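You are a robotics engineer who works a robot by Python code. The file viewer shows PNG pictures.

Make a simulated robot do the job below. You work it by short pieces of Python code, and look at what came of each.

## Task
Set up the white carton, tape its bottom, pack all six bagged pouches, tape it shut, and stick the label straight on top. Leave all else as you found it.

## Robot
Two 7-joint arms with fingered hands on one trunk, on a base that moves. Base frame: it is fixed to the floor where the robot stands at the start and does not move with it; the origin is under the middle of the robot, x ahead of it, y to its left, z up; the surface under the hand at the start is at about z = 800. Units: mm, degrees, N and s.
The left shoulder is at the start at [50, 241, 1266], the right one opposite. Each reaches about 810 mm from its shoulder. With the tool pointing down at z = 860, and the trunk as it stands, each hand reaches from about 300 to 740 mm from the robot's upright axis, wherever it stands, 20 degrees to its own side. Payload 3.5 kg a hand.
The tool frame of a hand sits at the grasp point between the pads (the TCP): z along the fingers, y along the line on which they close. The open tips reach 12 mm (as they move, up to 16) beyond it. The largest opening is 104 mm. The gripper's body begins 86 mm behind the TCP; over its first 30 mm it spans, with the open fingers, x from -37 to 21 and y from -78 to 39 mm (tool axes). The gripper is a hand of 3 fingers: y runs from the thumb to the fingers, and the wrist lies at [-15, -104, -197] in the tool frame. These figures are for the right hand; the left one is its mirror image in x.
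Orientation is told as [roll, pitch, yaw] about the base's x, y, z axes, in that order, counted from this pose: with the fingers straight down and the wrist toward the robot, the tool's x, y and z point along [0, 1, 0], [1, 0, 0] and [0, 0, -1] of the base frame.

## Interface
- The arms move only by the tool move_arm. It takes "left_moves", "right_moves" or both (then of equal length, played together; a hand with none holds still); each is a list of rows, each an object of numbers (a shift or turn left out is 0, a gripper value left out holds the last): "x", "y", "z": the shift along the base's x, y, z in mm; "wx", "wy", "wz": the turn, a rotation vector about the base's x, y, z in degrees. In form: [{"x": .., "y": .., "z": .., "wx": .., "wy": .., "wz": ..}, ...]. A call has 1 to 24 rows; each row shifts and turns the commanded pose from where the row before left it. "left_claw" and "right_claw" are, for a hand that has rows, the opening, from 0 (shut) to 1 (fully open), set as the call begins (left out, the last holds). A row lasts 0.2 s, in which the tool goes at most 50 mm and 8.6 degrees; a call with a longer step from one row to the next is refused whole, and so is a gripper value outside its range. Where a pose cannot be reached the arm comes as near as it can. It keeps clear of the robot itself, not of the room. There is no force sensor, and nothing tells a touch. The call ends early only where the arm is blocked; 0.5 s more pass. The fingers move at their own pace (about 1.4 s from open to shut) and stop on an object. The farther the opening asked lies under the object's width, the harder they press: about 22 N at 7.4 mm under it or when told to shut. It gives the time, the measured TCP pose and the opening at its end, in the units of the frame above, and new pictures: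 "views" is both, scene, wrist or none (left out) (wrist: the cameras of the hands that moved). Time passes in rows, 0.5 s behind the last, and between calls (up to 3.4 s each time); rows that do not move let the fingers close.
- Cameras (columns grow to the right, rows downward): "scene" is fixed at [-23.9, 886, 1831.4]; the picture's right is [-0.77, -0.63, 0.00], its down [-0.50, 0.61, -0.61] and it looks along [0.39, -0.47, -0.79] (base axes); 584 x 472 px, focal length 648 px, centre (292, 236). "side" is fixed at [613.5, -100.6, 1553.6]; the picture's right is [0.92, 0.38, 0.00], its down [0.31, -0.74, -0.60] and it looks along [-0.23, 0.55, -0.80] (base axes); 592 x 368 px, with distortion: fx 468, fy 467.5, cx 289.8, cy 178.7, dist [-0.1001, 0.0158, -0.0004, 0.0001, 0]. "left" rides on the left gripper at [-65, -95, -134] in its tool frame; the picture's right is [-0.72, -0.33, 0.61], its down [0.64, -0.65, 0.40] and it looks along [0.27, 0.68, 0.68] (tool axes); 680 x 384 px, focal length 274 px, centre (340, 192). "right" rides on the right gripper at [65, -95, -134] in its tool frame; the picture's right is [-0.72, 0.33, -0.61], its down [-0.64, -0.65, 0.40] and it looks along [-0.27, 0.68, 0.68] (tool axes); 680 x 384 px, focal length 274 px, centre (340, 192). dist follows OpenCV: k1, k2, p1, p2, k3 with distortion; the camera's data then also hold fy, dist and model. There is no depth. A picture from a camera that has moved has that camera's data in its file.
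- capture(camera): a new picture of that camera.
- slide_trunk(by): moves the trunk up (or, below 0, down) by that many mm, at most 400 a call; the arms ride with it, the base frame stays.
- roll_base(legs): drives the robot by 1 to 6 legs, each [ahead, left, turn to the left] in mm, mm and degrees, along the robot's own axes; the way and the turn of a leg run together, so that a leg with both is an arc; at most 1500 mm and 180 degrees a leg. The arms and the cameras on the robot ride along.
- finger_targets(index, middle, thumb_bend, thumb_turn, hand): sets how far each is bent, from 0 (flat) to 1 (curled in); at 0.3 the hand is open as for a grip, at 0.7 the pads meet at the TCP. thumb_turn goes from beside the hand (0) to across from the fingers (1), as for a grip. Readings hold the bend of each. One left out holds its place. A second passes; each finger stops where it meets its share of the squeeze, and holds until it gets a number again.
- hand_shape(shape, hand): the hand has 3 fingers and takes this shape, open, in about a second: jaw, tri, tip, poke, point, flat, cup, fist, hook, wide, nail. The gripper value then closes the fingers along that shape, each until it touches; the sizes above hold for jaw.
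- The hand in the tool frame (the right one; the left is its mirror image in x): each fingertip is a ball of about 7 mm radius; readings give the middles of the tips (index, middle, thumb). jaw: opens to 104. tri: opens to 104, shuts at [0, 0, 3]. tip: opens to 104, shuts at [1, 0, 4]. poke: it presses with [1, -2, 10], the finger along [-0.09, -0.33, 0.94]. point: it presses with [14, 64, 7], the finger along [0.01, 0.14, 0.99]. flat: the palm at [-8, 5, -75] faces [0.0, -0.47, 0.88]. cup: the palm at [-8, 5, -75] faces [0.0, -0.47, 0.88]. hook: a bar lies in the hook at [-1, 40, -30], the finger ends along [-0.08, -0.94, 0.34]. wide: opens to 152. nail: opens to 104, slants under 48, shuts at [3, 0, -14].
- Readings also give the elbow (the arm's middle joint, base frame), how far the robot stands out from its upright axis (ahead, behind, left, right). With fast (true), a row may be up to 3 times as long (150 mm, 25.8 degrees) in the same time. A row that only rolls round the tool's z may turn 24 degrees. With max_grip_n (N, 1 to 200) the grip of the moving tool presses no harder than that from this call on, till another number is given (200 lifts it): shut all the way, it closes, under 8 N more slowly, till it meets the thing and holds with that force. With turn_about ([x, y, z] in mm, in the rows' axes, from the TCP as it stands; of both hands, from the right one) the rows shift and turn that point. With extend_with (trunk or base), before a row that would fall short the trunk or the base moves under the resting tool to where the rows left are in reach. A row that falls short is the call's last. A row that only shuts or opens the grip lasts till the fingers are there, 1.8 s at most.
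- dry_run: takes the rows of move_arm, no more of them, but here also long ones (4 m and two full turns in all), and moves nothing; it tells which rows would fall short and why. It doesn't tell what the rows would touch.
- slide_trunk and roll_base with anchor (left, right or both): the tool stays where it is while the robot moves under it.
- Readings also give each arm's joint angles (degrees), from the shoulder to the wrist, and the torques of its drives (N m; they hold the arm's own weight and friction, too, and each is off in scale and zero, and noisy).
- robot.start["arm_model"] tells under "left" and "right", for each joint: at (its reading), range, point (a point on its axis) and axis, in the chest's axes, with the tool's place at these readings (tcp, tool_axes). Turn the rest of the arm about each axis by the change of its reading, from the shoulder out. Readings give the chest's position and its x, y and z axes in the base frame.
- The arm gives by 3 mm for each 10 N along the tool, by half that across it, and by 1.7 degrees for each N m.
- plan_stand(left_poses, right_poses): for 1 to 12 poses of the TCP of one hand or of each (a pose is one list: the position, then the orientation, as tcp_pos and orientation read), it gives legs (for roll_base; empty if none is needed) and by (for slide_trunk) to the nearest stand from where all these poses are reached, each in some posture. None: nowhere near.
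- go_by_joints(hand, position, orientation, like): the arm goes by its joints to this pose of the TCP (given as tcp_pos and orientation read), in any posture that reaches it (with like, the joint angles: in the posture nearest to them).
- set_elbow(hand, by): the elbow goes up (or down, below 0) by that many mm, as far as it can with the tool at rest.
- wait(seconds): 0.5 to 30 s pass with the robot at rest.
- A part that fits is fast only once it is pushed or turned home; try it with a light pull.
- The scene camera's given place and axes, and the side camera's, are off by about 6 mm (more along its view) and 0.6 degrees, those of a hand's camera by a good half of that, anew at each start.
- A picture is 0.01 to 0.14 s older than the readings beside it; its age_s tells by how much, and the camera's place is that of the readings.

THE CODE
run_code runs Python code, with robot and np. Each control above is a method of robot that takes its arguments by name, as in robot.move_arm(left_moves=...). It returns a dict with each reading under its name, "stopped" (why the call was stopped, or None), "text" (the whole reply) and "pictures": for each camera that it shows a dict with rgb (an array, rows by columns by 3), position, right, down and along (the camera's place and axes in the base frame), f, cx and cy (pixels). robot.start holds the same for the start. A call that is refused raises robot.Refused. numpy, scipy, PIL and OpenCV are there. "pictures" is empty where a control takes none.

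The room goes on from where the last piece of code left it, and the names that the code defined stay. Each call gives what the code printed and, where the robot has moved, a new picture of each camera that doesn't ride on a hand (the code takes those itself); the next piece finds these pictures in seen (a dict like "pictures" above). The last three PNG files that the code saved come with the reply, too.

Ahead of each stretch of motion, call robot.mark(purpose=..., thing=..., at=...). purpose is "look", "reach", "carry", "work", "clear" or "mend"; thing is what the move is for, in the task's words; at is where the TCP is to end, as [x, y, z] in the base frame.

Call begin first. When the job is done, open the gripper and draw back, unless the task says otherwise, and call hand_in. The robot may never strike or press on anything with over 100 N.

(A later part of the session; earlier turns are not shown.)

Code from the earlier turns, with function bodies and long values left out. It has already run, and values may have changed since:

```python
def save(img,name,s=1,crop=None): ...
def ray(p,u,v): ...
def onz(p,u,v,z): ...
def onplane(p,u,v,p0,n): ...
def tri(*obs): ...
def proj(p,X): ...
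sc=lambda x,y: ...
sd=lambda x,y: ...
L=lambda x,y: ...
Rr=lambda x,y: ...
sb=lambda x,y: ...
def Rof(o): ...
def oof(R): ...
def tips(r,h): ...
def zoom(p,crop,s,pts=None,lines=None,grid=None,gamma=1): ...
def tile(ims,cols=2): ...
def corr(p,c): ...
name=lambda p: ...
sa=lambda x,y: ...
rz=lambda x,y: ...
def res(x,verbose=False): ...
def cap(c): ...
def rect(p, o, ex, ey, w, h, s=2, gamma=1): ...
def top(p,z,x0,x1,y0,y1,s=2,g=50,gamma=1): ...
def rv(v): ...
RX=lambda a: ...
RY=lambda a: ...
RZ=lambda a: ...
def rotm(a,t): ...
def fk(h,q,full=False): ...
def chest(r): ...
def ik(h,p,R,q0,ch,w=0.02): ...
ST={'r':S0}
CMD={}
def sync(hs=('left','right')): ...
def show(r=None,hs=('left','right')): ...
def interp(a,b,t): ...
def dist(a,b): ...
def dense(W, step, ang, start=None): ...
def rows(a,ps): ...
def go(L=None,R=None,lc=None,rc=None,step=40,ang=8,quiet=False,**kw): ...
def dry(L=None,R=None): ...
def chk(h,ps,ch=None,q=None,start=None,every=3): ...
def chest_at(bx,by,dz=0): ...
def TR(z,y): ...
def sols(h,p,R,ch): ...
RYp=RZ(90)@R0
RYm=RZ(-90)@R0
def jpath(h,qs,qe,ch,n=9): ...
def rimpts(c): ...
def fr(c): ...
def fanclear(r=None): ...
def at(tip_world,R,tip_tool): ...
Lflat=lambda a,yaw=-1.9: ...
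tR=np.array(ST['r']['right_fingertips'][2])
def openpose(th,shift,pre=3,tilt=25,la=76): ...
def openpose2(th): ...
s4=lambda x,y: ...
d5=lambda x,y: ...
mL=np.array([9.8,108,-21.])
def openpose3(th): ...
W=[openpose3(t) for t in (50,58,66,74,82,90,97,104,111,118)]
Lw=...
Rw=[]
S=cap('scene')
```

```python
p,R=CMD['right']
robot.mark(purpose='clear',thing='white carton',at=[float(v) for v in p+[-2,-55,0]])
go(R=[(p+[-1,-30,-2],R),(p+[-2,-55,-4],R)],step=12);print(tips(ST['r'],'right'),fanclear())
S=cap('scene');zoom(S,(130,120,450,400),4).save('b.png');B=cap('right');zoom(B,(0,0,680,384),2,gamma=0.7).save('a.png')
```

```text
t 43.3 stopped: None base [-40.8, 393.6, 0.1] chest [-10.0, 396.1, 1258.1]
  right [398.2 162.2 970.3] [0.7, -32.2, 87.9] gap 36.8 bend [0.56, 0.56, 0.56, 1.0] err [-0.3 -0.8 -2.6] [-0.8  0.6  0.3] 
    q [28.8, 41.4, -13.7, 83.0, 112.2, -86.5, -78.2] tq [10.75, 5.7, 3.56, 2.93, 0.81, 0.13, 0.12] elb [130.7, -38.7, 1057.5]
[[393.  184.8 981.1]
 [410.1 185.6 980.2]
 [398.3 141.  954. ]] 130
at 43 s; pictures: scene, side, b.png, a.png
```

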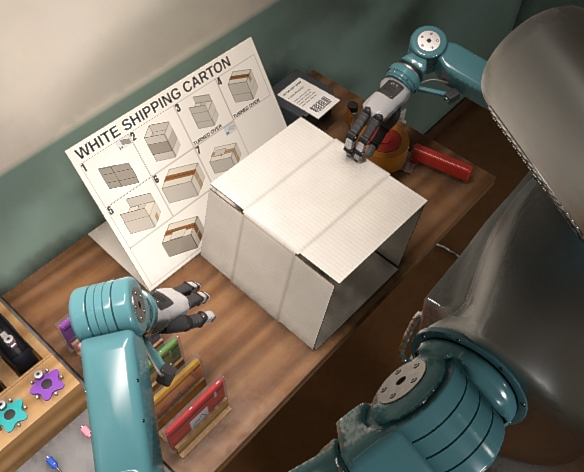

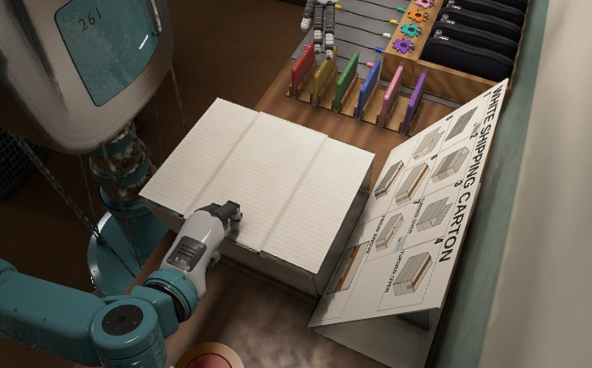

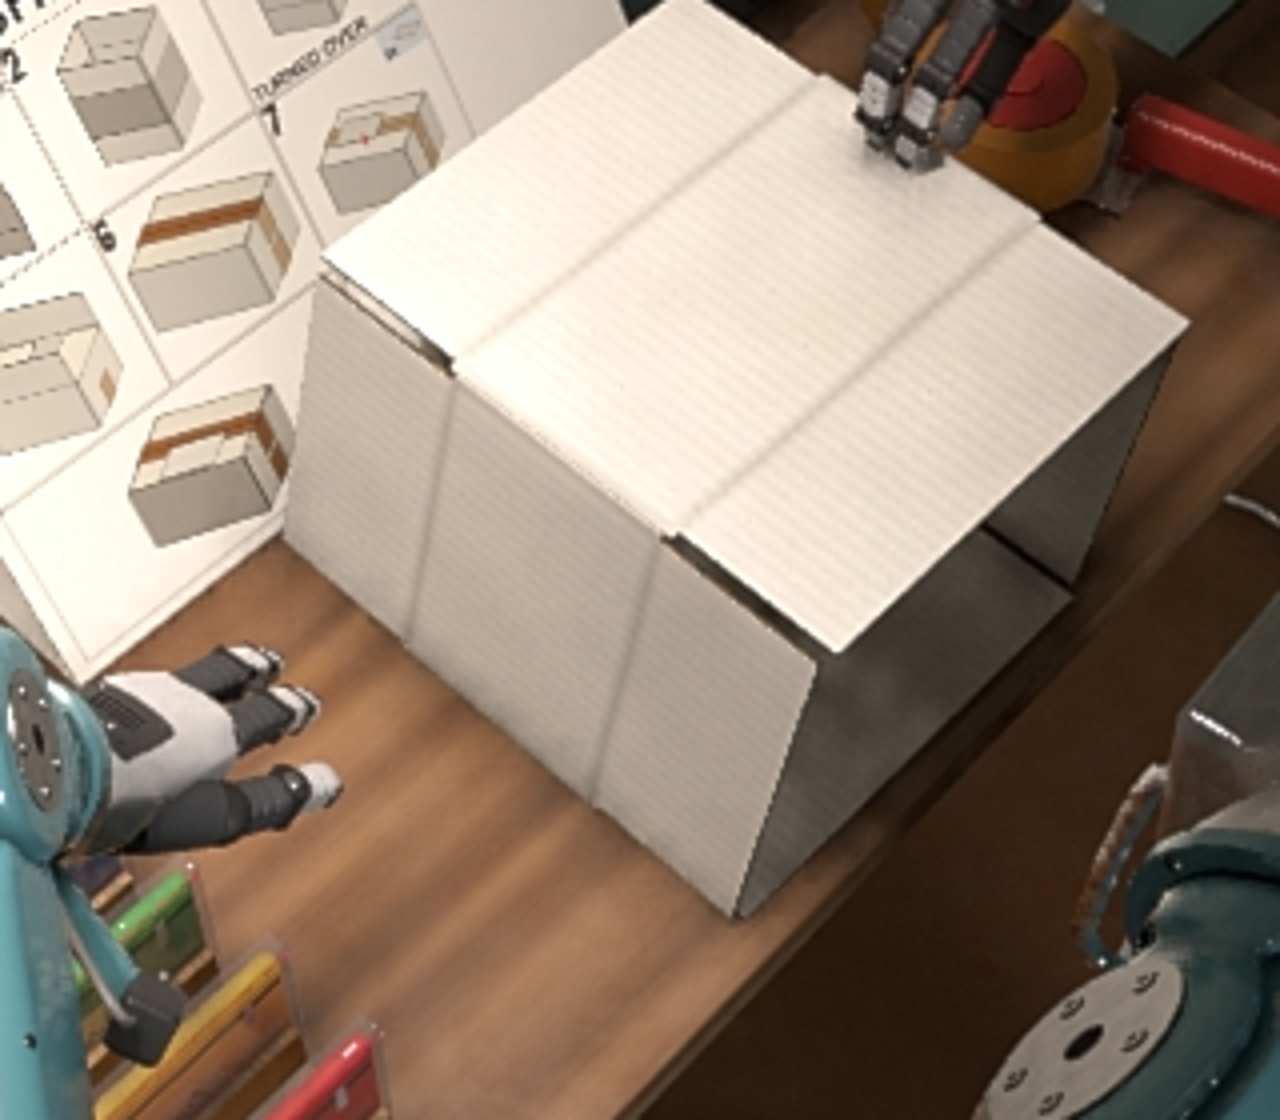

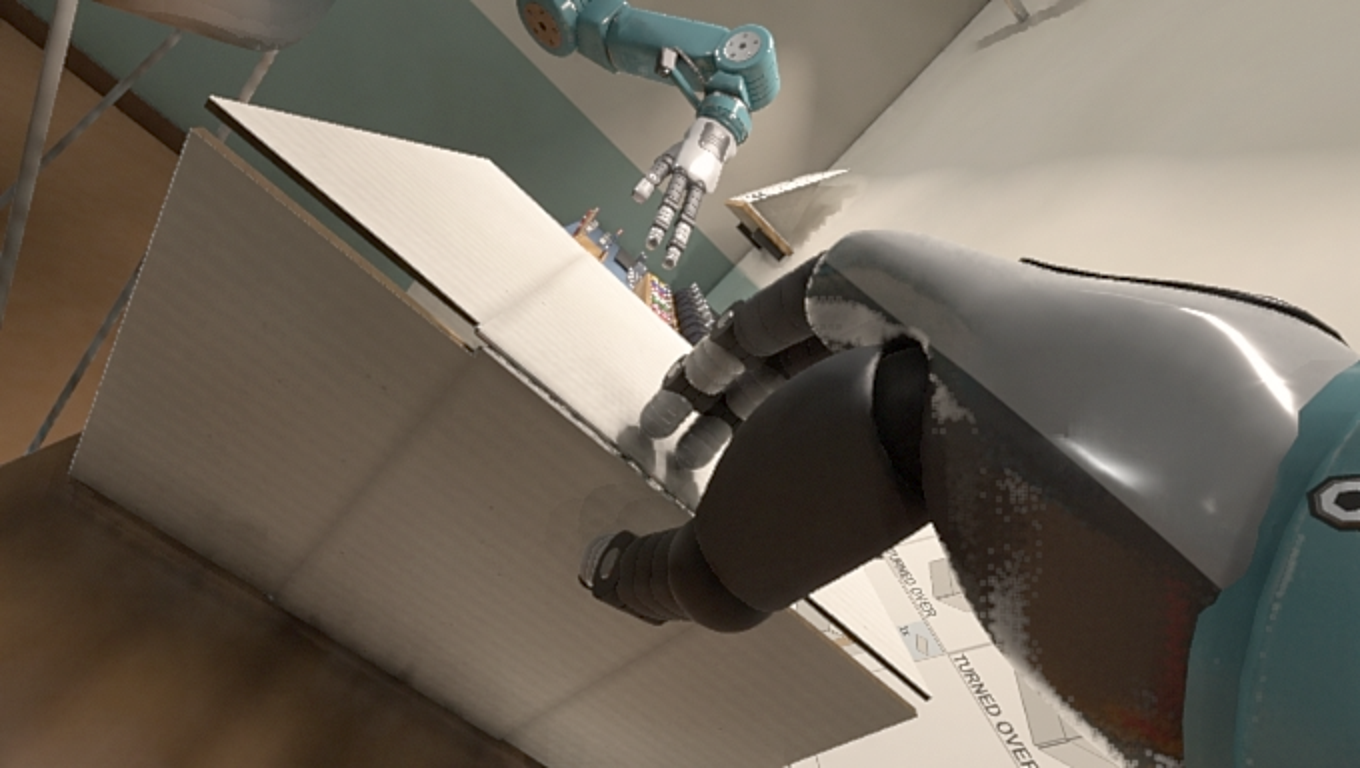

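```python
C=cap('side');zoom(C,(125,80,395,310),5,grid=20).save('a.png')
s4=lambda x,y:(S,130+x/4,120+y/4);b2=lambda x,y:(B,x/2,y/2)
print('top nl',tri(s4(837,652),b2(488,158)),'top nr',tri(s4(1190,322),b2(213,97)),'crease nr',tri(s4(1040,215),b2(475,328)))
print('R flap top',tri(s4(1172,345),b2(191,130)),'R flap bot',tri(s4(1075,583),b2(70,474)))
print('L flap bot',onz(*s4(733,913),805),'L flap top',onz(*s4(815,660),962),'bot nl',onz(*s4(742,918),802),'bot nr',onz(*s4(1073,597),802),'crease bl',onz(*s4(594,806),801),onz(*s4(409,648),801))
```

```text
top nl (array([261. , 415.1, 971.9]), array([0.3, 0.3])) top nr (array([246.7, 183.1, 970.8]), array([0.3, 0.3])) crease nr (array([330.8, 172.8, 969.8]), array([0.5, 0.5]))
R flap top (array([247.2, 187.6, 958.5]), array([2.4, 2.4])) R flap bot (array([252.8, 218.8, 804.3]), array([0.1, 0.1]))
L flap bot [269.8 459.5 805. ] L flap top [268.9 418.2 962. ] bot nl [266.2 457.6 802. ] bot nr [249.8 224.6 802. ] crease bl [351.9 456.4 801. ] [472.4 448.1 801. ]
at 43 s; pictures: a.png
```

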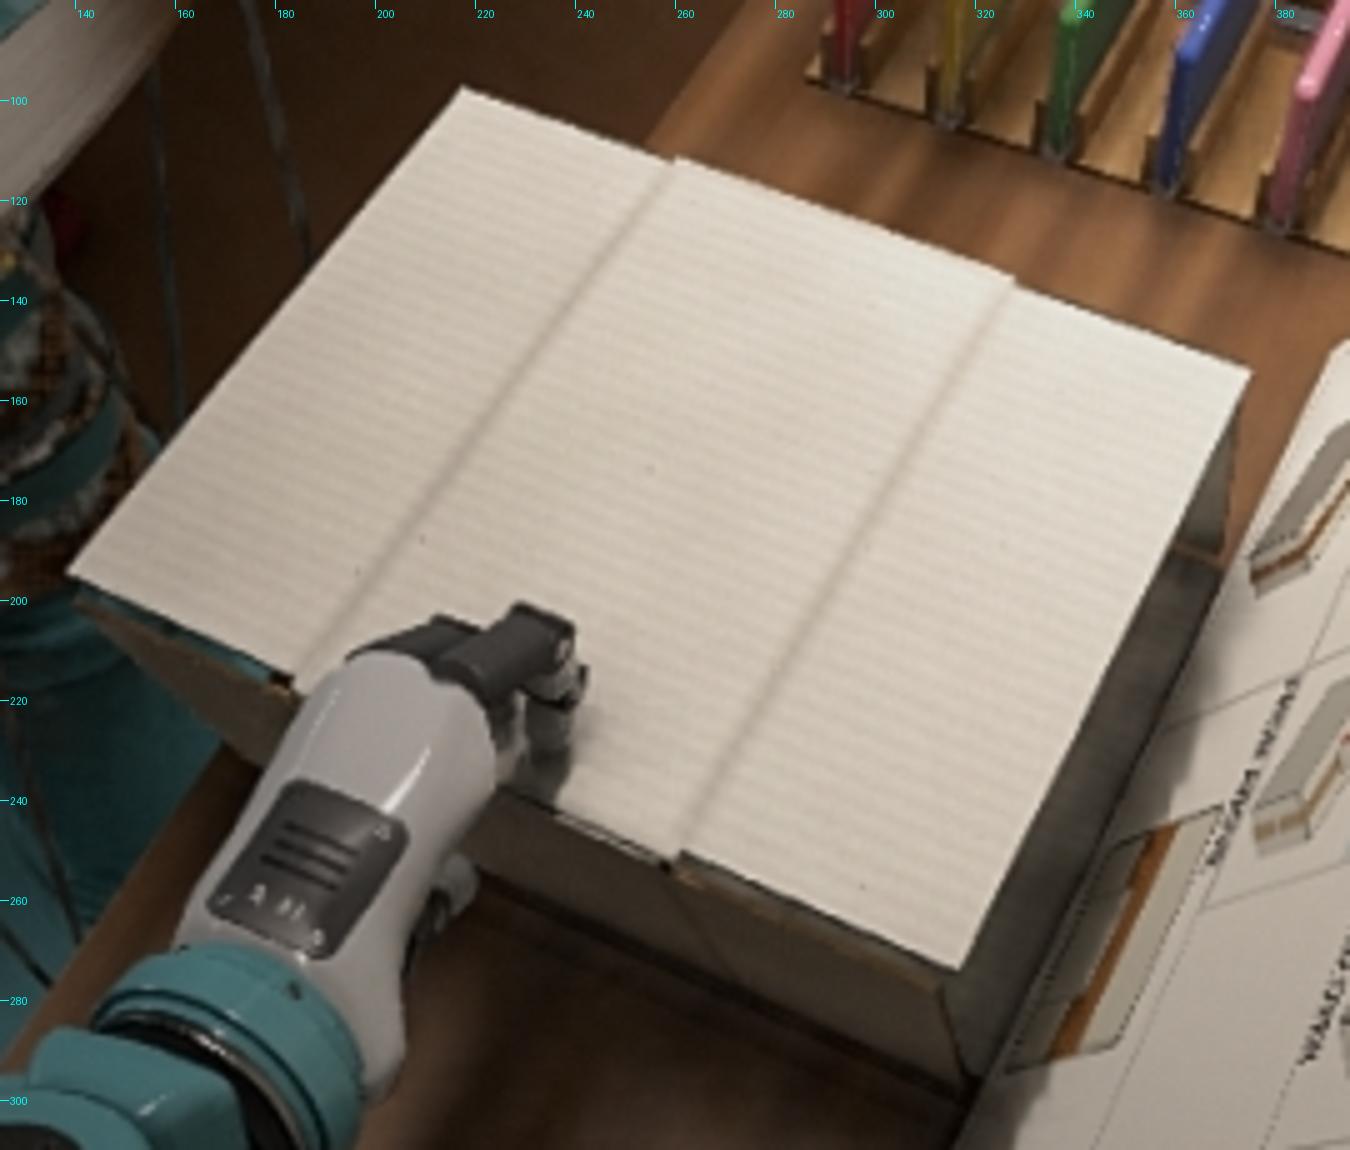

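```python
Rc0=RZ(-4)@RX(14.7)
def pin(h,p): return RY(-90+p)@(RYp if h=='right' else RYm)
PP={'left':np.array([313,434.5,884.]),'right':np.array([295.5,198.5,884.])}
def standpath(p):
    c0=(PP['left']+PP['right'])/2;out={'left':[],'right':[]}
    for ph in np.linspace(0,90,13):
        f=ph/90;sk=np.interp(f,[0,0.6],[14.7,-2]);yaw=-4*(1-f);t=np.radians(ph)
        c=np.array([c0[0]-6*min(1,f*6)+(395+6-c0[0])*f**1.6,c0[1]+(368-c0[1])*f,max(884+f*12*14 if f<1/12 else 0,800+253*np.sin(t)+86*np.cos(t)+12)])
        if ph==0:c=c0
        for h,sg in (('left',1),('right',-1)):
            Rb=RZ(yaw)@RY(ph)
            out[h].append((c+Rb@[0,sg*118.3,0],Rb@RX(sk)@pin(h,p)))
    return out
ch=chest(ST['r'])
for p in (10,25):
    SP=standpath(p)
    for h in ('left','right'):
        pre=(SP[h][0][0]-RZ(-4)@[75,0,0],SP[h][0][1])
        print(p,h);chk(h,[pre]+SP[h],every=4)
```

```text
10 left
l 0 [360. 639. 974.] [ 28.  59. -28. 130.  66. -73. -40.] e0.0 elb [  97.  888. 1111.]
l 2 [311. 559. 938.] [  3.  48. -31. 142.  27. -59. -49.] e15.5 elb [  26.  852. 1044.]
l 3 [287. 519. 920.] [-12.  40. -38. 142.  -2. -47. -55.] e9.2 elb [ -38.  818. 1019.]
l 4 [262. 480. 902.] [-21.  34. -43. 137. -21. -34. -59.] e0.0 elb [ -85.  789. 1012.]
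l 8 [311. 439. 930.] [ -5.  30. -48. 134. -13. -39. -64.] e0.0 elb [-20. 770. 986.]
l 10 [315. 448. 988.] [  6.  25. -40. 142.  14. -64. -65.] e18.8 elb [ 36. 749. 976.]
l 11 [ 320.  452. 1013.] [ 14.  16. -31. 142.  28. -85. -65.] e23.1 elb [ 78. 704. 969.]
l 12 [ 327.  456. 1034.] [ 23.  16. -29. 142.  36. -95. -53.] e15.2 elb [125. 705. 985.]
l 16 [ 361.  473. 1079.] [ 59.  34. -42. 123.  76. -86. -22.] e0.0 elb [ 231.  790. 1118.]
l 19 [ 395.  486. 1065.] [ 71.  33. -55.  95.  98. -85. -28.] e0.0 elb [ 258.  783. 1163.]
10 right
r 0 [369. 170. 958.] [ 10.  43.  -3. 102. 107. -74. -83.] e0.0 elb [  58.  -49. 1039.]
r 4 [251. 197. 899.] [ -41.   -1.   18.  125.  101.  -55. -159.] e0.0 elb [-188.  151. 1028.]
r 5 [221. 204. 884.] [ -38.  -21.   30.  123.   97.  -74. -170.] e27.4 elb [-169.  250. 1031.]
r 6 [259. 201. 884.] [ -32.  -21.   30.  120.   94.  -72. -170.] e19.2 elb [-144.  250. 1013.]
r 7 [296. 198. 884.] [ -26.  -21.   30.  117.   91.  -71. -170.] e12.3 elb [-116.  250.  998.]
r 8 [295. 203. 930.] [ -36.   -7.   16.  131.   87.  -51. -155.] e0.0 elb [-164.  182. 1010.]
r 10 [303. 211. 988.] [ -25.    3.   17.  142.   68.  -63. -115.] e24.9 elb [-119.  132.  983.]
r 11 [ 309.  215. 1013.] [ -9.   6.  19. 142.  65. -84. -95.] e38.2 elb [-34. 113. 960.]
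r 12 [ 317.  220. 1034.] [  7.  17.  10. 142.  63. -96. -71.] e34.3 elb [ 51.  63. 971.]
r 13 [ 326.  224. 1052.] [ 19.  30.  -2. 142.  65. -95. -52.] e18.6 elb [ 103.    4. 1011.]
r 16 [ 357.  237. 1079.] [ 52.  46. -31. 124.  86. -88. -33.] e0.0 elb [ 188.  -50. 1122.]
r 19 [ 395.  250. 1065.] [ 71.  40. -54.  94. 104. -89. -38.] e0.0 elb [ 241.  -21. 1171.]
25 left
l 0 [360. 639. 974.] [ 30.  58. -29. 128.  68. -75. -40.] e0.0 elb [ 104.  885. 1111.]
l 2 [311. 559. 938.] [ 13.  49. -36. 142.  33. -68. -41.] e9.1 elb [  62.  854. 1052.]
l 3 [287. 519. 920.] [  1.  41. -41. 142.  11. -61. -49.] e15.7 elb [  12.  819. 1015.]
l 4 [262. 480. 902.] [ -8.  36. -49. 142. -11. -54. -53.] e0.0 elb [ -33.  795. 1001.]
l 8 [311. 439. 930.] [  7.  29. -52. 138.  -1. -61. -57.] e0.0 elb [ 34. 764. 983.]
l 10 [315. 448. 988.] [ 21.  24. -42. 142.  27. -85. -50.] e6.5 elb [108. 742. 990.]
l 12 [ 327.  456. 1034.] [ 41.  29. -41. 138.  53. -89. -30.] e0.0 elb [ 187.  769. 1050.]
l 16 [ 361.  473. 1079.] [ 67.  35. -50. 110.  92. -84. -21.] e0.0 elb [ 247.  792. 1150.]
l 19 [ 395.  486. 1065.] [ 77.  30. -63.  80. 112. -89. -31.] e0.0 elb [ 274.  765. 1182.]
25 right
r 0 [363. 171. 955.] [  9.  43.  -3. 103. 107. -73. -83.] e0.0 elb [  54.  -51. 1039.]
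r 4 [221. 204. 884.] [ -47.   -3.   16.  126.  100.  -53. -164.] e0.0 elb [-211.  164. 1050.]
r 8 [297. 207. 961.] [ -25.    8.   15.  142.   64.  -64. -103.] e10.7 elb [-117.  108.  985.]
r 9 [303. 211. 988.] [-11.  11.  16. 142.  63. -82. -86.] e24.4 elb [-44.  89. 966.]
r 10 [ 309.  215. 1013.] [  4.  21.   8. 142.  63. -93. -65.] e22.6 elb [ 32.  43. 976.]
r 11 [ 317.  220. 1034.] [ 16.  34.  -3. 142.  67. -92. -46.] e9.3 elb [  87.  -11. 1015.]
r 12 [ 326.  224. 1052.] [ 30.  43. -14. 138.  74. -90. -35.] e0.0 elb [ 129.  -44. 1062.]
r 16 [ 369.  241. 1079.] [ 69.  44. -51. 102. 105. -90. -33.] e0.0 elb [ 228.  -37. 1170.]
r 18 [ 395.  250. 1065.] [ 79.  36. -66.  79. 117. -93. -40.] e0.0 elb [ 263.    0. 1193.]
at 43 s; pictures: none, as the robot has not moved
```

```python
for back in (90,120):
  ch2=(ch[0]+[-back,0,0],ch[1]);SP=standpath(20)
  for h in ('left','right'):
    pre=(SP[h][0][0]-RZ(-4)@[70,0,0],SP[h][0][1])
    st={h:(CMD[h][0]+[-back,0,0],CMD[h][1])}
    print(back,h);chk(h,[pre]+SP[h],ch=ch2,start=st,every=3)
```

```text
90 left
l 0 [284. 631. 970.] [ 31.  56. -30. 127.  64. -74. -42.] e0.0 elb [  20.  878. 1103.]
l 3 [253. 487. 906.] [  9.  38. -50. 133.   1. -51. -49.] e0.0 elb [ -46.  806. 1007.]
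l 6 [313. 435. 884.] [ 15.  29. -55. 115.  -8. -36. -54.] e0.0 elb [-16. 761. 987.]
l 9 [315. 448. 988.] [ 35.  31. -48. 128.  33. -68. -49.] e0.0 elb [  72.  775. 1034.]
l 12 [ 334.  460. 1052.] [ 55.  30. -43. 116.  64. -80. -37.] e0.0 elb [ 140.  770. 1097.]
l 15 [ 361.  473. 1079.] [ 72.  28. -51.  90.  89. -84. -36.] e0.0 elb [ 181.  758. 1163.]
l 18 [ 395.  486. 1065.] [ 85.  16. -66.  47. 109. -93. -50.] e0.0 elb [ 214.  695. 1215.]
90 right
r 0 [292. 171. 955.] [ 13.  43.  -5. 100. 106. -73. -84.] e0.0 elb [ -21.  -47. 1039.]
r 3 [243. 195. 902.] [ -25.   22.    6.  123.   89.  -41. -125.] e0.0 elb [-196.   39. 1002.]
r 6 [296. 198. 884.] [ -18.    8.    7.  111.   92.  -40. -150.] e0.0 elb [-169.  109.  971.]
r 9 [303. 211. 988.] [  0.  15.   4. 135.  50. -73. -81.] e0.0 elb [-76.  75. 964.]
r 12 [ 326.  224. 1052.] [ 38.  35. -18. 122.  68. -89. -48.] e0.0 elb [  79.  -11. 1060.]
r 15 [ 357.  237. 1079.] [ 69.  37. -45.  92.  93. -90. -45.] e0.0 elb [ 156.  -11. 1163.]
r 18 [ 395.  250. 1065.] [ 87.  21. -70.  44. 114. -98. -59.] e0.0 elb [ 211.   75. 1225.]
120 left
l 0 [260. 631. 970.] [ 32.  55. -31. 125.  65. -75. -42.] e0.0 elb [  -6.  875. 1101.]
l 3 [247. 487. 906.] [ 13.  37. -50. 129.   5. -51. -51.] e0.0 elb [ -59.  802. 1008.]
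l 6 [313. 435. 884.] [ 20.  27. -55. 110.  -3. -35. -56.] e0.0 elb [-25. 755. 991.]
l 9 [315. 448. 988.] [ 39.  31. -49. 122.  36. -65. -51.] e0.0 elb [  58.  772. 1043.]
l 12 [ 334.  460. 1052.] [ 58.  28. -44. 108.  66. -78. -42.] e0.0 elb [ 120.  762. 1105.]
l 15 [ 361.  473. 1079.] [ 74.  24. -51.  80.  89. -85. -42.] e0.0 elb [ 161.  741. 1173.]
l 18 [ 395.  486. 1065.] [ 91.   1. -64.  13. 105. -99. -67.] e1.5 elb [ 192.  618. 1249.]
120 right
r 0 [268. 171. 955.] [ 14.  42.  -6.  98. 106. -73. -84.] e0.0 elb [ -45.  -46. 1039.]
r 3 [237. 195. 902.] [ -20.   24.    3.  120.   87.  -39. -122.] e0.0 elb [-202.   31.  996.]
r 6 [296. 198. 884.] [ -12.   11.    4.  107.   91.  -38. -148.] e0.0 elb [-170.   98.  965.]
r 9 [303. 211. 988.] [  6.  16.   2. 129.  50. -72. -81.] e0.0 elb [-77.  70. 967.]
r 12 [ 326.  224. 1052.] [ 42.  33. -19. 114.  67. -89. -52.] e0.0 elb [  66.    0. 1065.]
r 15 [ 357.  237. 1079.] [ 72.  33. -47.  82.  92. -91. -50.] e0.0 elb [ 140.    7. 1171.]
r 18 [ 395.  250. 1065.] [  92.    6.  -68.   12.  108. -104.  -75.] e4.6 elb [ 193.  150. 1251.]
at 43 s; pictures: none, as the robot has not moved
```

```python
robot.mark(purpose='reach',thing='white carton',at=[296,198,884])
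p,R=CMD['right'];go(R=[(p+[-15,-3,18],R)],rc=0.6,quiet=True)
r=robot.roll_base(legs=[[-90,0,0]]);ST['r']=r;sync()
r=robot.hand_shape(shape='jaw',hand='left');ST['r']=r;show()
SP=standpath(12)
pre={h:(SP[h][0][0]-RZ(-4)@[72,0,0],SP[h][0][1]) for h in SP}
mid={'left':(np.array([245,560,945.]),interp(CMD['left'],pre['left'],0.55)[1]),'right':(np.array([220,178,985.]),interp(CMD['right'],pre['right'],0.55)[1])}
dry([mid['left'],pre['left']],[mid['right'],pre['right']])
```

```text
t 46.3 stopped: None base [-133.9, 393.0, 0.0] chest [-100.0, 395.7, 1258.8]
  left [294.7 677.6 994.4] [9.7, 10.9, -78.5] gap 100.1 bend [0.27, 0.29, 0.32, 0.9] err [-0.4 -0.8  1.4] [0.1 0.1 0. ] 
    q [37.8, 55.9, -26.7, 114.4, 78.3, -84.9, -43.5] tq [9.4, 6.67, 5.62, 2.05, 0.17, 0.33, -0.06] elb [37.1, 880.1, 1118.2]
  right [293.6 159.8 989.2] [0.7, -32.3, 87.9] gap 60.9 bend [0.46, 0.46, 0.47, 0.99] err [ 0.2  0.1 -0.4] [0.  0.1 0.1] 
    q [26.2, 43.9, -11.4, 88.7, 114.0, -85.9, -74.9] tq [9.4, 5.88, 4.01, 3.28, 0.83, 0.18, 0.1] elb [23.5, -53.1, 1061.0]
right hand would fall short: row 2 (row 2: the arm would meet the robot's body; short by 4.0 mm and 1.0 degrees; another posture of the arm reaches the last pose; with extend_with the robot looks for a place from which the rows are in reach)
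left fingertips at the last pose, as now bent (base frame): [[236.0, 381.0, 862.0], [243.0, 378.0, 878.0], [246.0, 493.0, 887.0]]
right fingertips at the last pose, as now bent (base frame): [[230.0, 243.0, 886.0], [233.0, 238.0, 902.0], [224.0, 167.0, 873.0]]
at 46 s; pictures: scene, side
```

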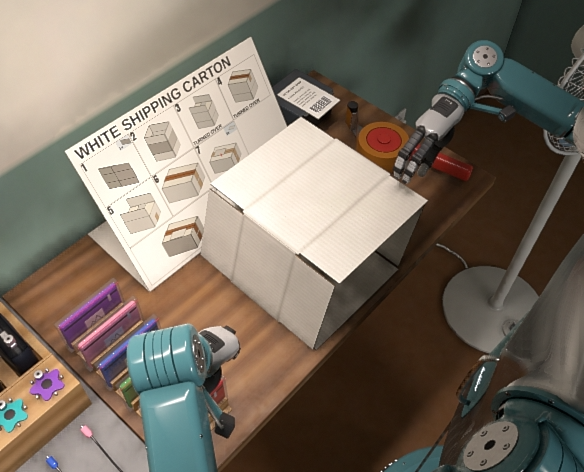

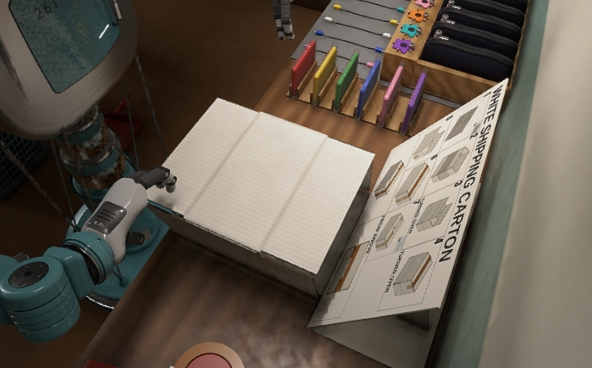

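```python
for p_ in (18,24):
    SP=standpath(p_)
    pre={h:(SP[h][0][0]-RZ(-4)@[68,0,0],SP[h][0][1]) for h in SP}
    mid={'left':(np.array([245,560,945.]),interp(CMD['left'],pre['left'],0.55)[1]),'right':(np.array([220,178,985.]),interp(CMD['right'],pre['right'],0.55)[1])}
    print(p_);dry([mid['left'],pre['left']]+SP['left'],[mid['right'],pre['right']]+SP['right'])
```

```text
18
every row is in reach
left fingertips at the last pose, as now bent (base frame): [[391.0, 424.0, 1066.0], [406.0, 426.0, 1058.0], [382.0, 538.0, 1064.0]]
right fingertips at the last pose, as now bent (base frame): [[387.0, 289.0, 1062.0], [403.0, 289.0, 1057.0], [395.0, 212.0, 1061.0]]
24
every row is in reach
left fingertips at the last pose, as now bent (base frame): [[391.0, 424.0, 1067.0], [405.0, 426.0, 1057.0], [382.0, 538.0, 1066.0]]
right fingertips at the last pose, as now bent (base frame): [[387.0, 289.0, 1063.0], [402.0, 289.0, 1056.0], [395.0, 212.0, 1061.0]]
at 46 s; pictures: scene, side
```

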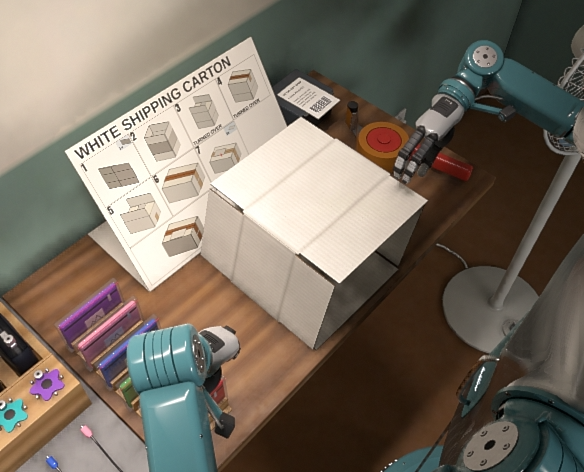

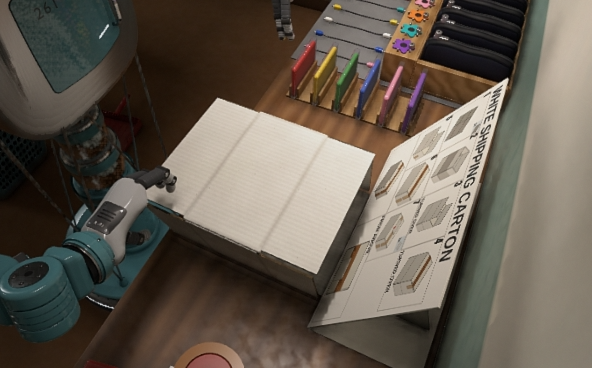

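```python
SP=standpath(18)
pre={h:(SP[h][0][0]-RZ(-4)@[68,0,0],SP[h][0][1]) for h in SP}
mid={'left':(np.array([243,560,945.]),interp(CMD['left'],pre['left'],0.55)[1]),'right':(np.array([220,178,985.]),interp(CMD['right'],pre['right'],0.55)[1])}
go([mid['left'],pre['left']],[mid['right'],pre['right']],lc=0.6,step=40);print(fanclear())
A=cap('left');B=cap('right')
fl=[[[269.8,459.5,805],[268,418,962]],[[252.8,218.8,804],[248,180,962]]]
zoom(A,(0,0,680,384),2,lines=fl,pts=[PP['left']]).save('a.png');zoom(B,(0,0,680,384),2,lines=fl,pts=[PP['right']]).save('b.png')
```

```text
t 49.6 stopped: None base [-133.9, 393.0, 0.0] chest [-99.9, 395.7, 1258.5]
  left [243.2 439.  882.1] [72.1, 14.8, -93.9] gap 63.5 bend [0.46, 0.46, 0.45, 1.0] err [-1.5 -0.3 -1.9] [ 0.1 -0.1  0.1] 
    q [1.3, 30.8, -53.4, 123.1, -20.5, -35.0, -53.0] tq [2.84, 1.92, 2.48, 6.0, -0.21, 0.7, -0.02] elb [-82.6, 767.9, 984.0]
  right [228.3 203.  881.9] [-72.1, -14.7, 85.9] gap 60.9 bend [0.46, 0.46, 0.47, 0.99] err [ 0.1 -0.2 -2.1] [-0.  -0.1 -0.1] 
    q [-31.4, 9.2, 5.3, 116.8, 105.0, -36.8, -166.4] tq [-0.9, 1.65, 0.78, 5.15, 0.51, -0.11, 0.03] elb [-233.9, 104.7, 1000.4]
301
at 50 s; pictures: scene, side, a.png, b.png
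```

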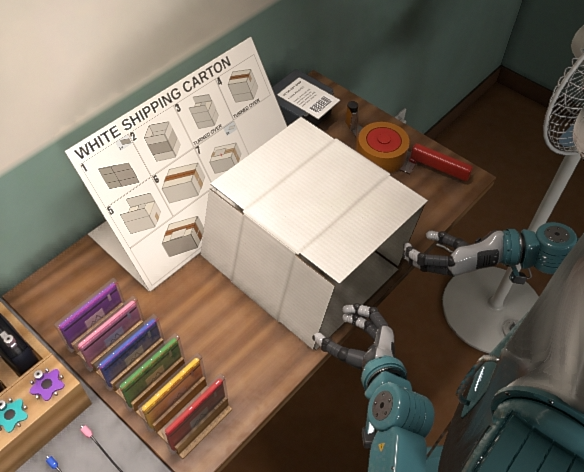

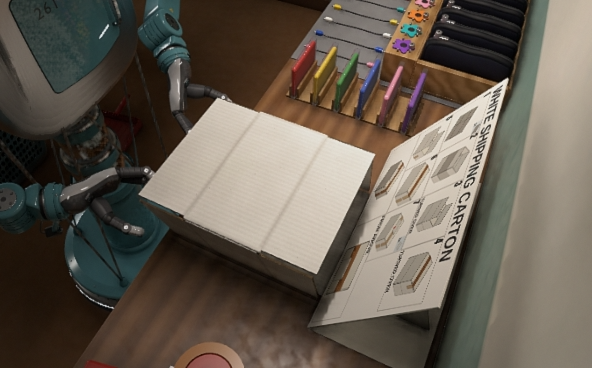

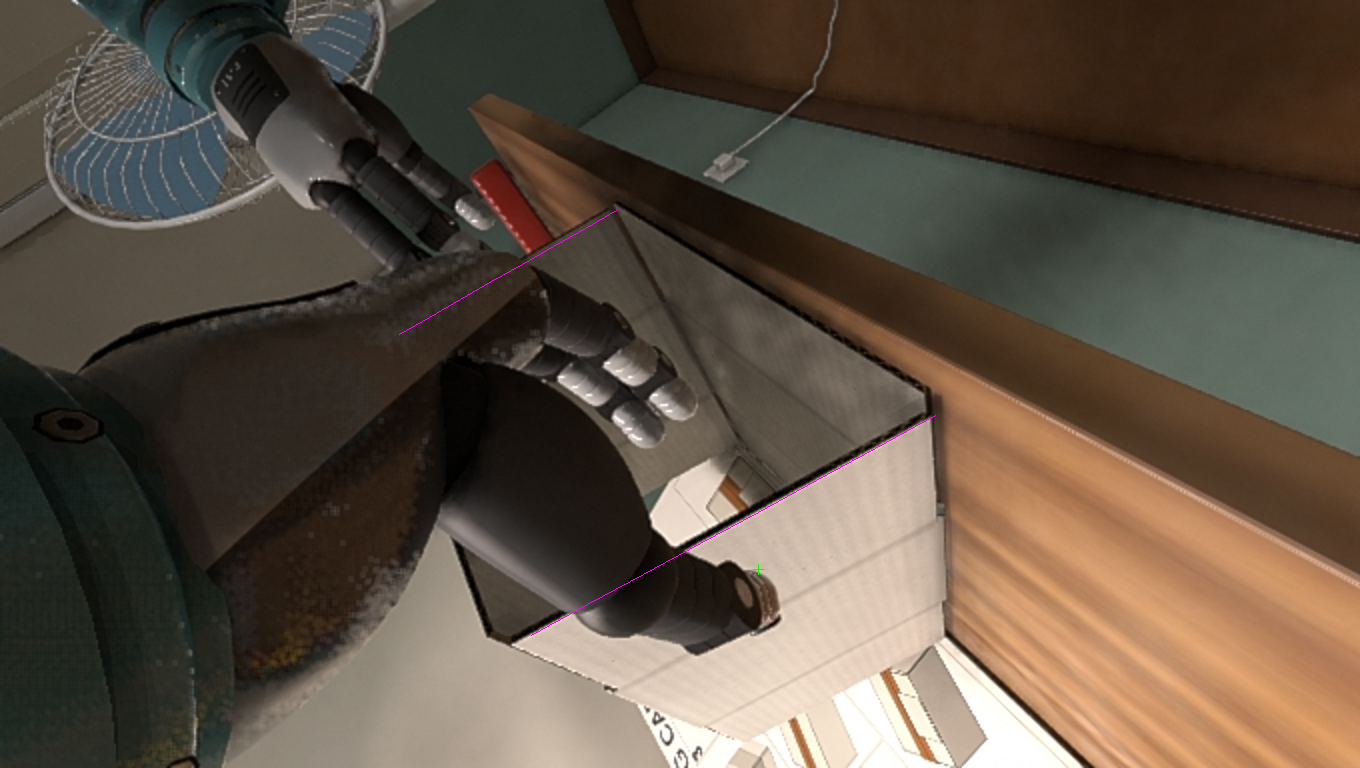

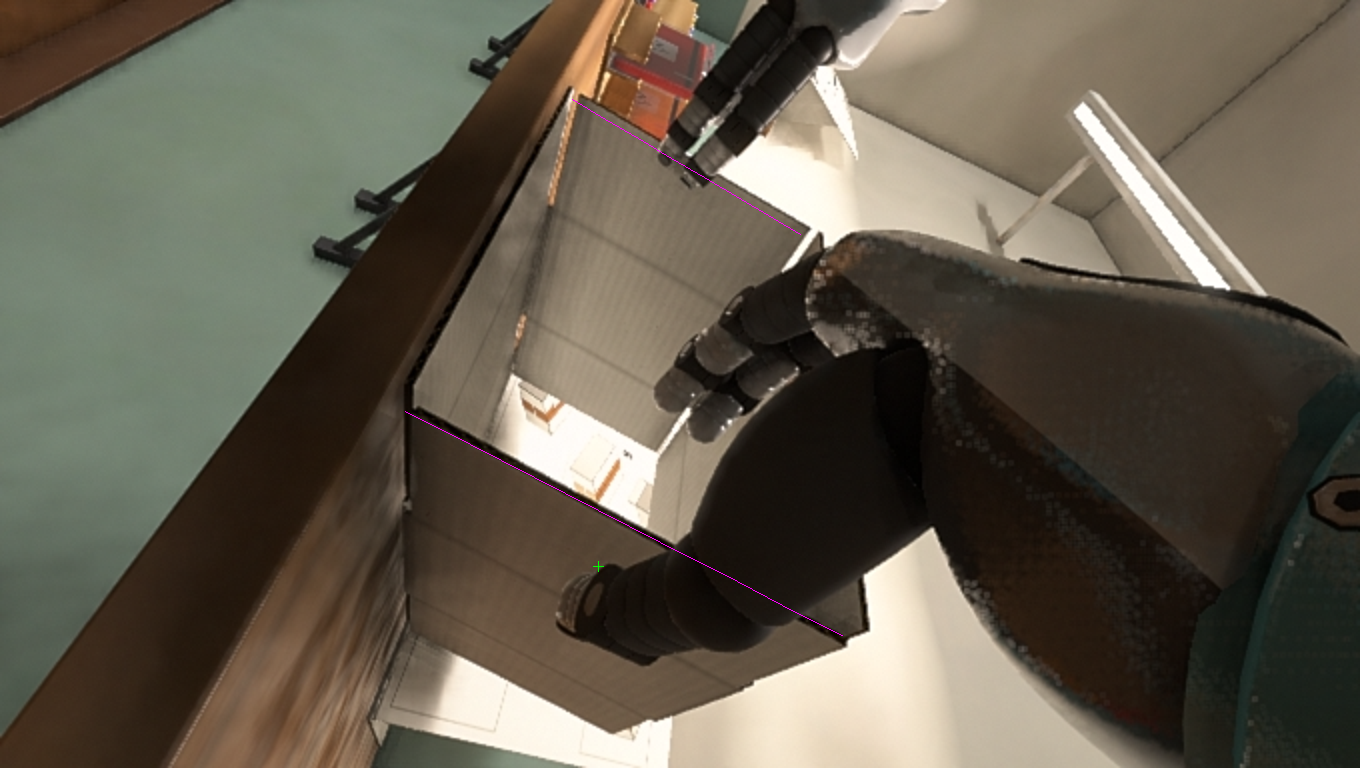

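```python
go([SP['left'][0]],[SP['right'][0]],step=30,lc=0.4,rc=0.4,quiet=True)
go([SP['left'][0]],[SP['right'][0]],lc=0,rc=0)
print(ST['r']['left_fingertips'],ST['r']['right_fingertips'])
```

```text
t 53.9 stopped: None base [-133.9, 393.0, 0.0] chest [-99.7, 395.2, 1259.0]
  left [313.4 435.5 884.4] [72.1, 14.9, -93.9] gap 0.0 bend [0.71, 0.7, 0.7, 1.0] err [0.9 1.  0.4] [ 0.2 -0.1  0.1] 
    q [14.2, 29.0, -54.6, 114.3, -10.2, -34.1, -54.1] tq [6.36, -0.13, 2.93, 6.06, -0.21, 1.06, -0.05] elb [-19.2, 761.8, 989.5]
  right [296.4 199.1 883.6] [-72.1, -14.8, 86.0] gap 0.0 bend [0.71, 0.71, 0.67, 1.0] err [ 0.4  0.6 -0.4] [ 0.1 -0.1 -0. ] 
    q [-18.5, 13.5, 1.8, 109.9, 100.3, -33.1, -157.2] tq [1.8, 0.64, 0.21, 5.09, 0.57, -0.28, 0.04] elb [-172.1, 81.7, 976.7]
[[-2.2, 4.7, 2.3], [11.9, 5.8, 4.2], [1.2, -7.0, 2.4]] [[10.4, 1.6, 3.0], [-11.7, 1.4, 3.5], [0.5, -9.3, 2.0]]
at 54 s; pictures: scene, side
```

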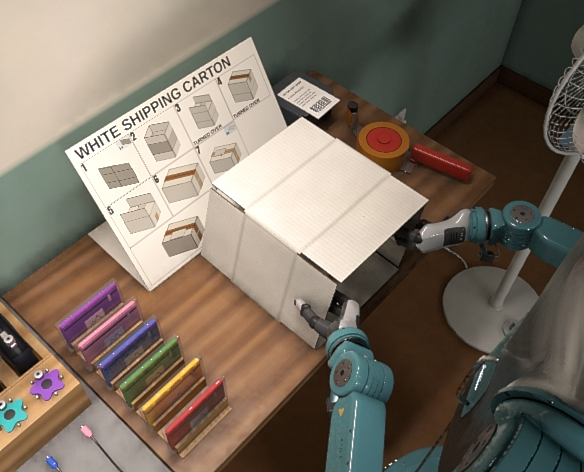

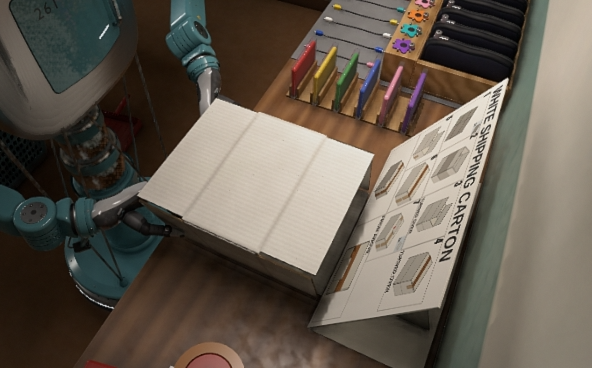

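```python
robot.mark(purpose='carry',thing='white carton',at=[395,250,1053])
go(SP['left'][1:8],SP['right'][1:8],step=28,ang=8.5);print(fanclear())
print(ST['r']['left_fingertips'],ST['r']['right_fingertips'])
```

```text
t 56.3 stopped: None base [-133.9, 393.0, 0.0] chest [-100.1, 396.7, 1258.6]
  left [ 343.2  464.7 1065.1] [19.1, -0.8, -90.5] gap 0.0 bend [0.71, 0.7, 0.7, 1.0] err [ 0.7 -0.1  0. ] [ 0.1  0.4 -0.1] 
    q [54.9, 25.1, -36.7, 110.2, 66.9, -87.3, -37.8] tq [12.56, 0.36, 5.01, 3.02, 0.31, 0.83, 0.02] elb [148.1, 747.9, 1095.3]
  right [ 338.7  229.8 1063. ] [-19.3, 1.1, 89.5] gap 0.0 bend [0.71, 0.71, 0.68, 1.0] err [ 3.   1.5 -2.1] [-0.2  0.2 -0.1] 
    q [43.3, 25.4, -14.3, 113.9, 66.6, -102.5, -50.1] tq [11.55, 1.03, 2.3, 2.6, 0.49, 0.64, 0.14] elb [114.1, 28.8, 1060.0]
212
[[-2.2, 4.7, 2.3], [11.9, 5.8, 4.2], [1.7, -7.4, 1.6]] [[8.2, 3.1, 2.6], [-11.6, 2.1, 2.8], [0.5, -9.3, 2.0]]
at 56 s; pictures: scene, side
```

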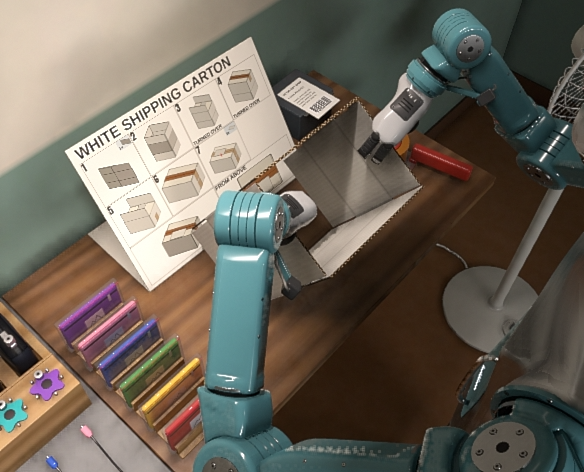

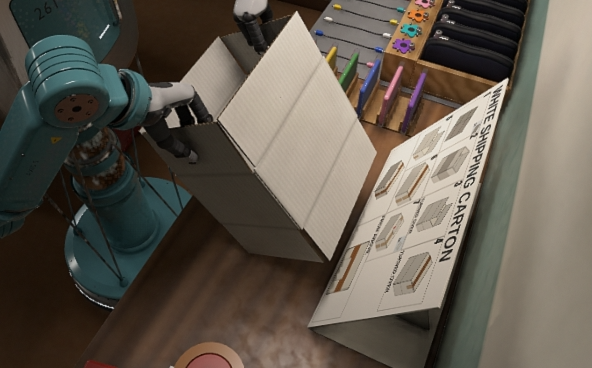

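```python
go(SP['left'][8:],SP['right'][8:],step=28,ang=8.5);print(fanclear())
S=cap('scene');C=cap('side');A=cap('left');B=cap('right')
zoom(S,(170,80,440,380),4,grid=20).save('a.png');zoom(C,(150,10,400,300),4,grid=20).save('b.png')
```

```text
t 58.0 stopped: None base [-133.9, 393.0, 0.0] chest [-100.4, 396.6, 1258.3]
  left [ 394.9  488.6 1065.1] [-18.2, -0.1, -88.0] gap 0.0 bend [0.71, 0.7, 0.7, 1.0] err [-0.1  2.3  0.1] [-0.1  0.2 -0. ] 
    q [75.0, 10.6, -37.5, 50.6, 83.4, -103.9, -47.9] tq [16.72, -0.32, 3.84, 3.84, 0.8, 0.25, -0.02] elb [209.9, 676.1, 1173.3]
  right [ 395.7  250.8 1062.8] [17.8, -0.2, 92.0] gap 0.0 bend [0.71, 0.71, 0.68, 1.0] err [ 0.7  1.1 -2.2] [ 0.2 -0.2 -0. ] 
    q [77.2, 16.3, -41.2, 47.5, 88.7, -107.2, -56.3] tq [16.81, -0.06, 3.1, 3.33, 0.66, 0.11, 0.16] elb [205.9, 88.5, 1184.7]
289
at 58 s; pictures: scene, side, a.png, b.png
```

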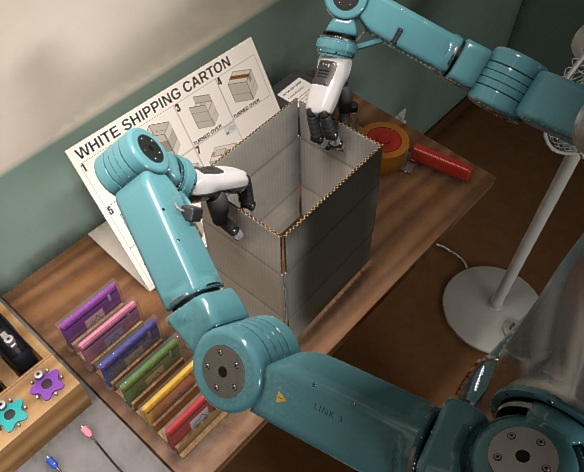

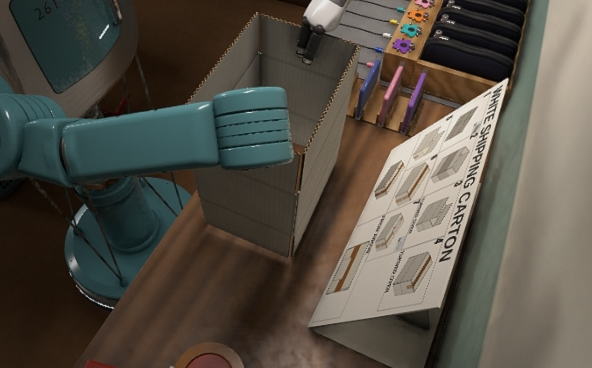

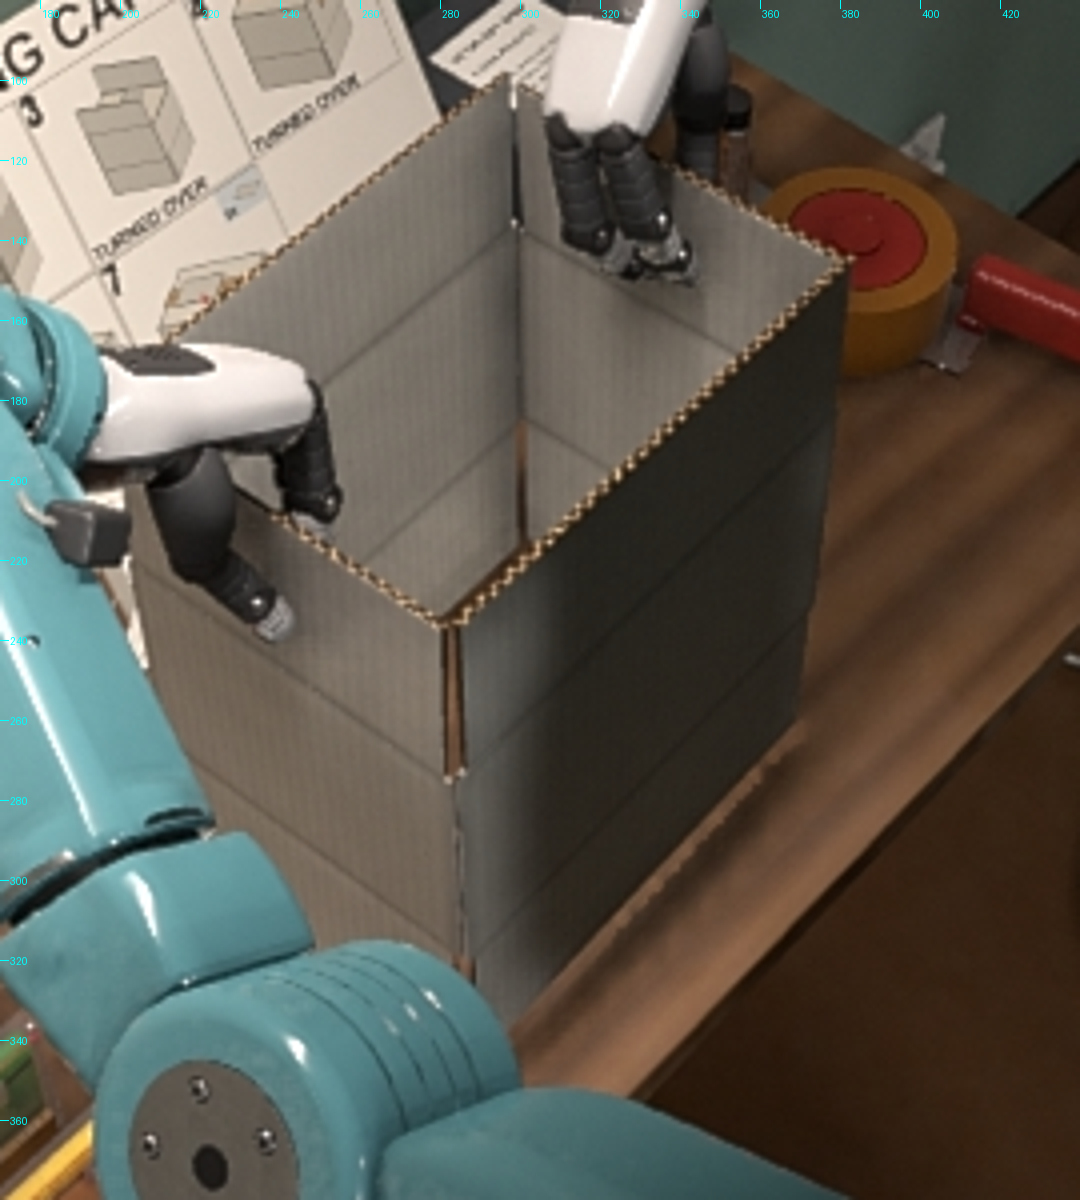

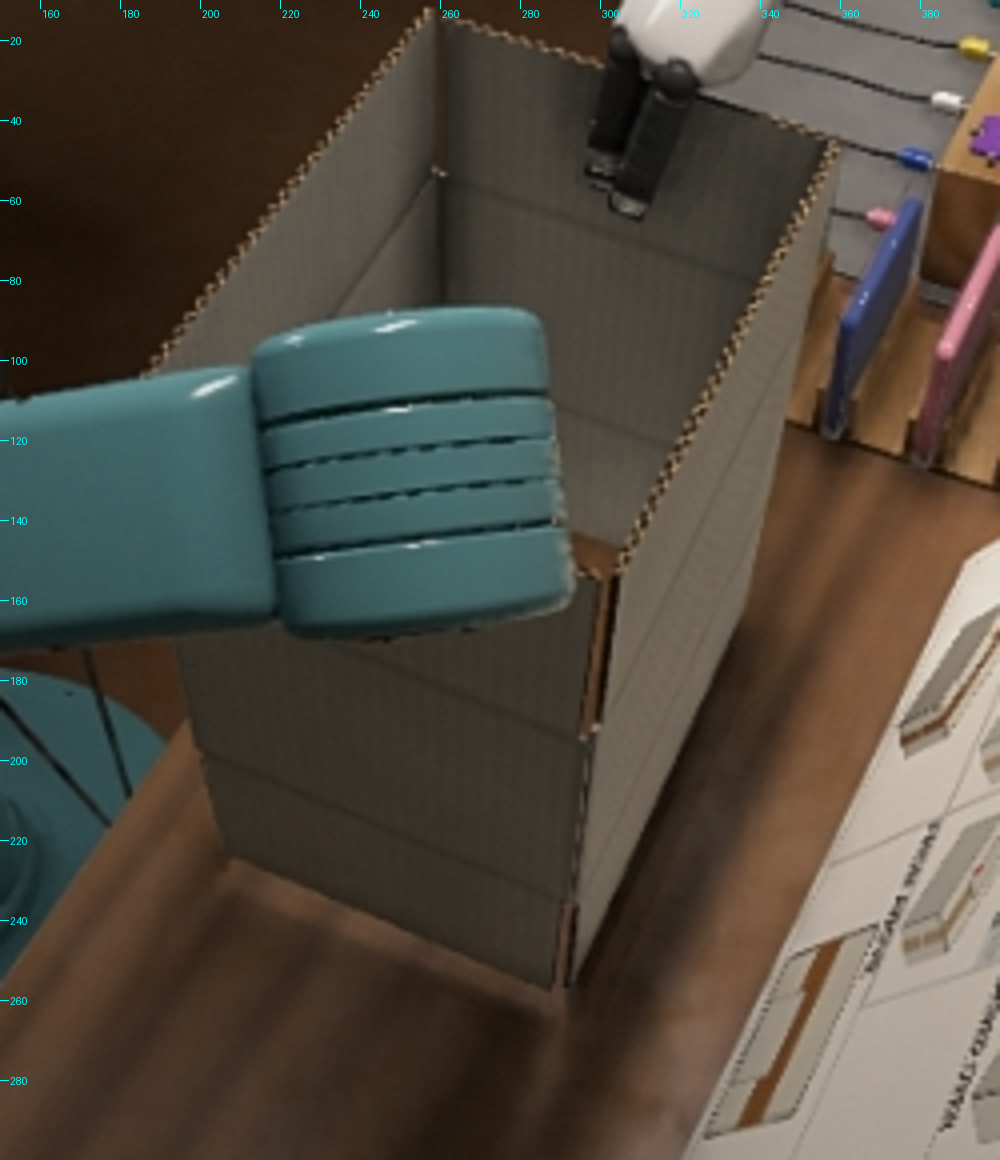

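```python
s4=lambda x,y:(S,170+x/4,80+y/4);d4=lambda x,y:(C,150+x/4,10+y/4)
for k,o in {'top nl':(s4(450,625),d4(436,12)),'top fr':(s4(513,80),d4(608,577)),'cr nl':(s4(455,777),d4(440,173)),'cr fr':(s4(515,228),d4(592,735)),'low cr fr':(s4(521,420),d4(568,905)),'bot nr':(s4(795,720),d4(226,853)),'low cr nr':(s4(810,612),d4(200,755))}.items():print(k,tri(*o))
print('top nr',onz(*s4(850,260),1108),'top fl',onz(*d4(835,140),1108),'bot fr',onz(*d4(560,990),812))
```

```text
top nl (array([ 317.9,  485.5, 1118.3]), array([0., 0.]))
top fr (array([ 484.4,  247.8, 1104.5]), array([0.3, 0.3]))
cr nl (array([ 313. ,  489.2, 1033.1]), array([0.5, 0.5]))
cr fr (array([ 482. ,  245.8, 1019.5]), array([0.4, 0.4]))
low cr fr (array([474.7, 245.2, 896.4]), array([1.1, 1.1]))
bot nr (array([300.9, 252.2, 815.9]), array([0.1, 0.1]))
low cr nr (array([303.1, 251.5, 898.8]), array([0.6, 0.6]))
top nr [ 317.5  245.8 1108. ] top fl [ 487.2  480.7 1108. ] bot fr [469.2 247.9 812. ]
at 58 s; pictures: none, as the robot has not moved
```

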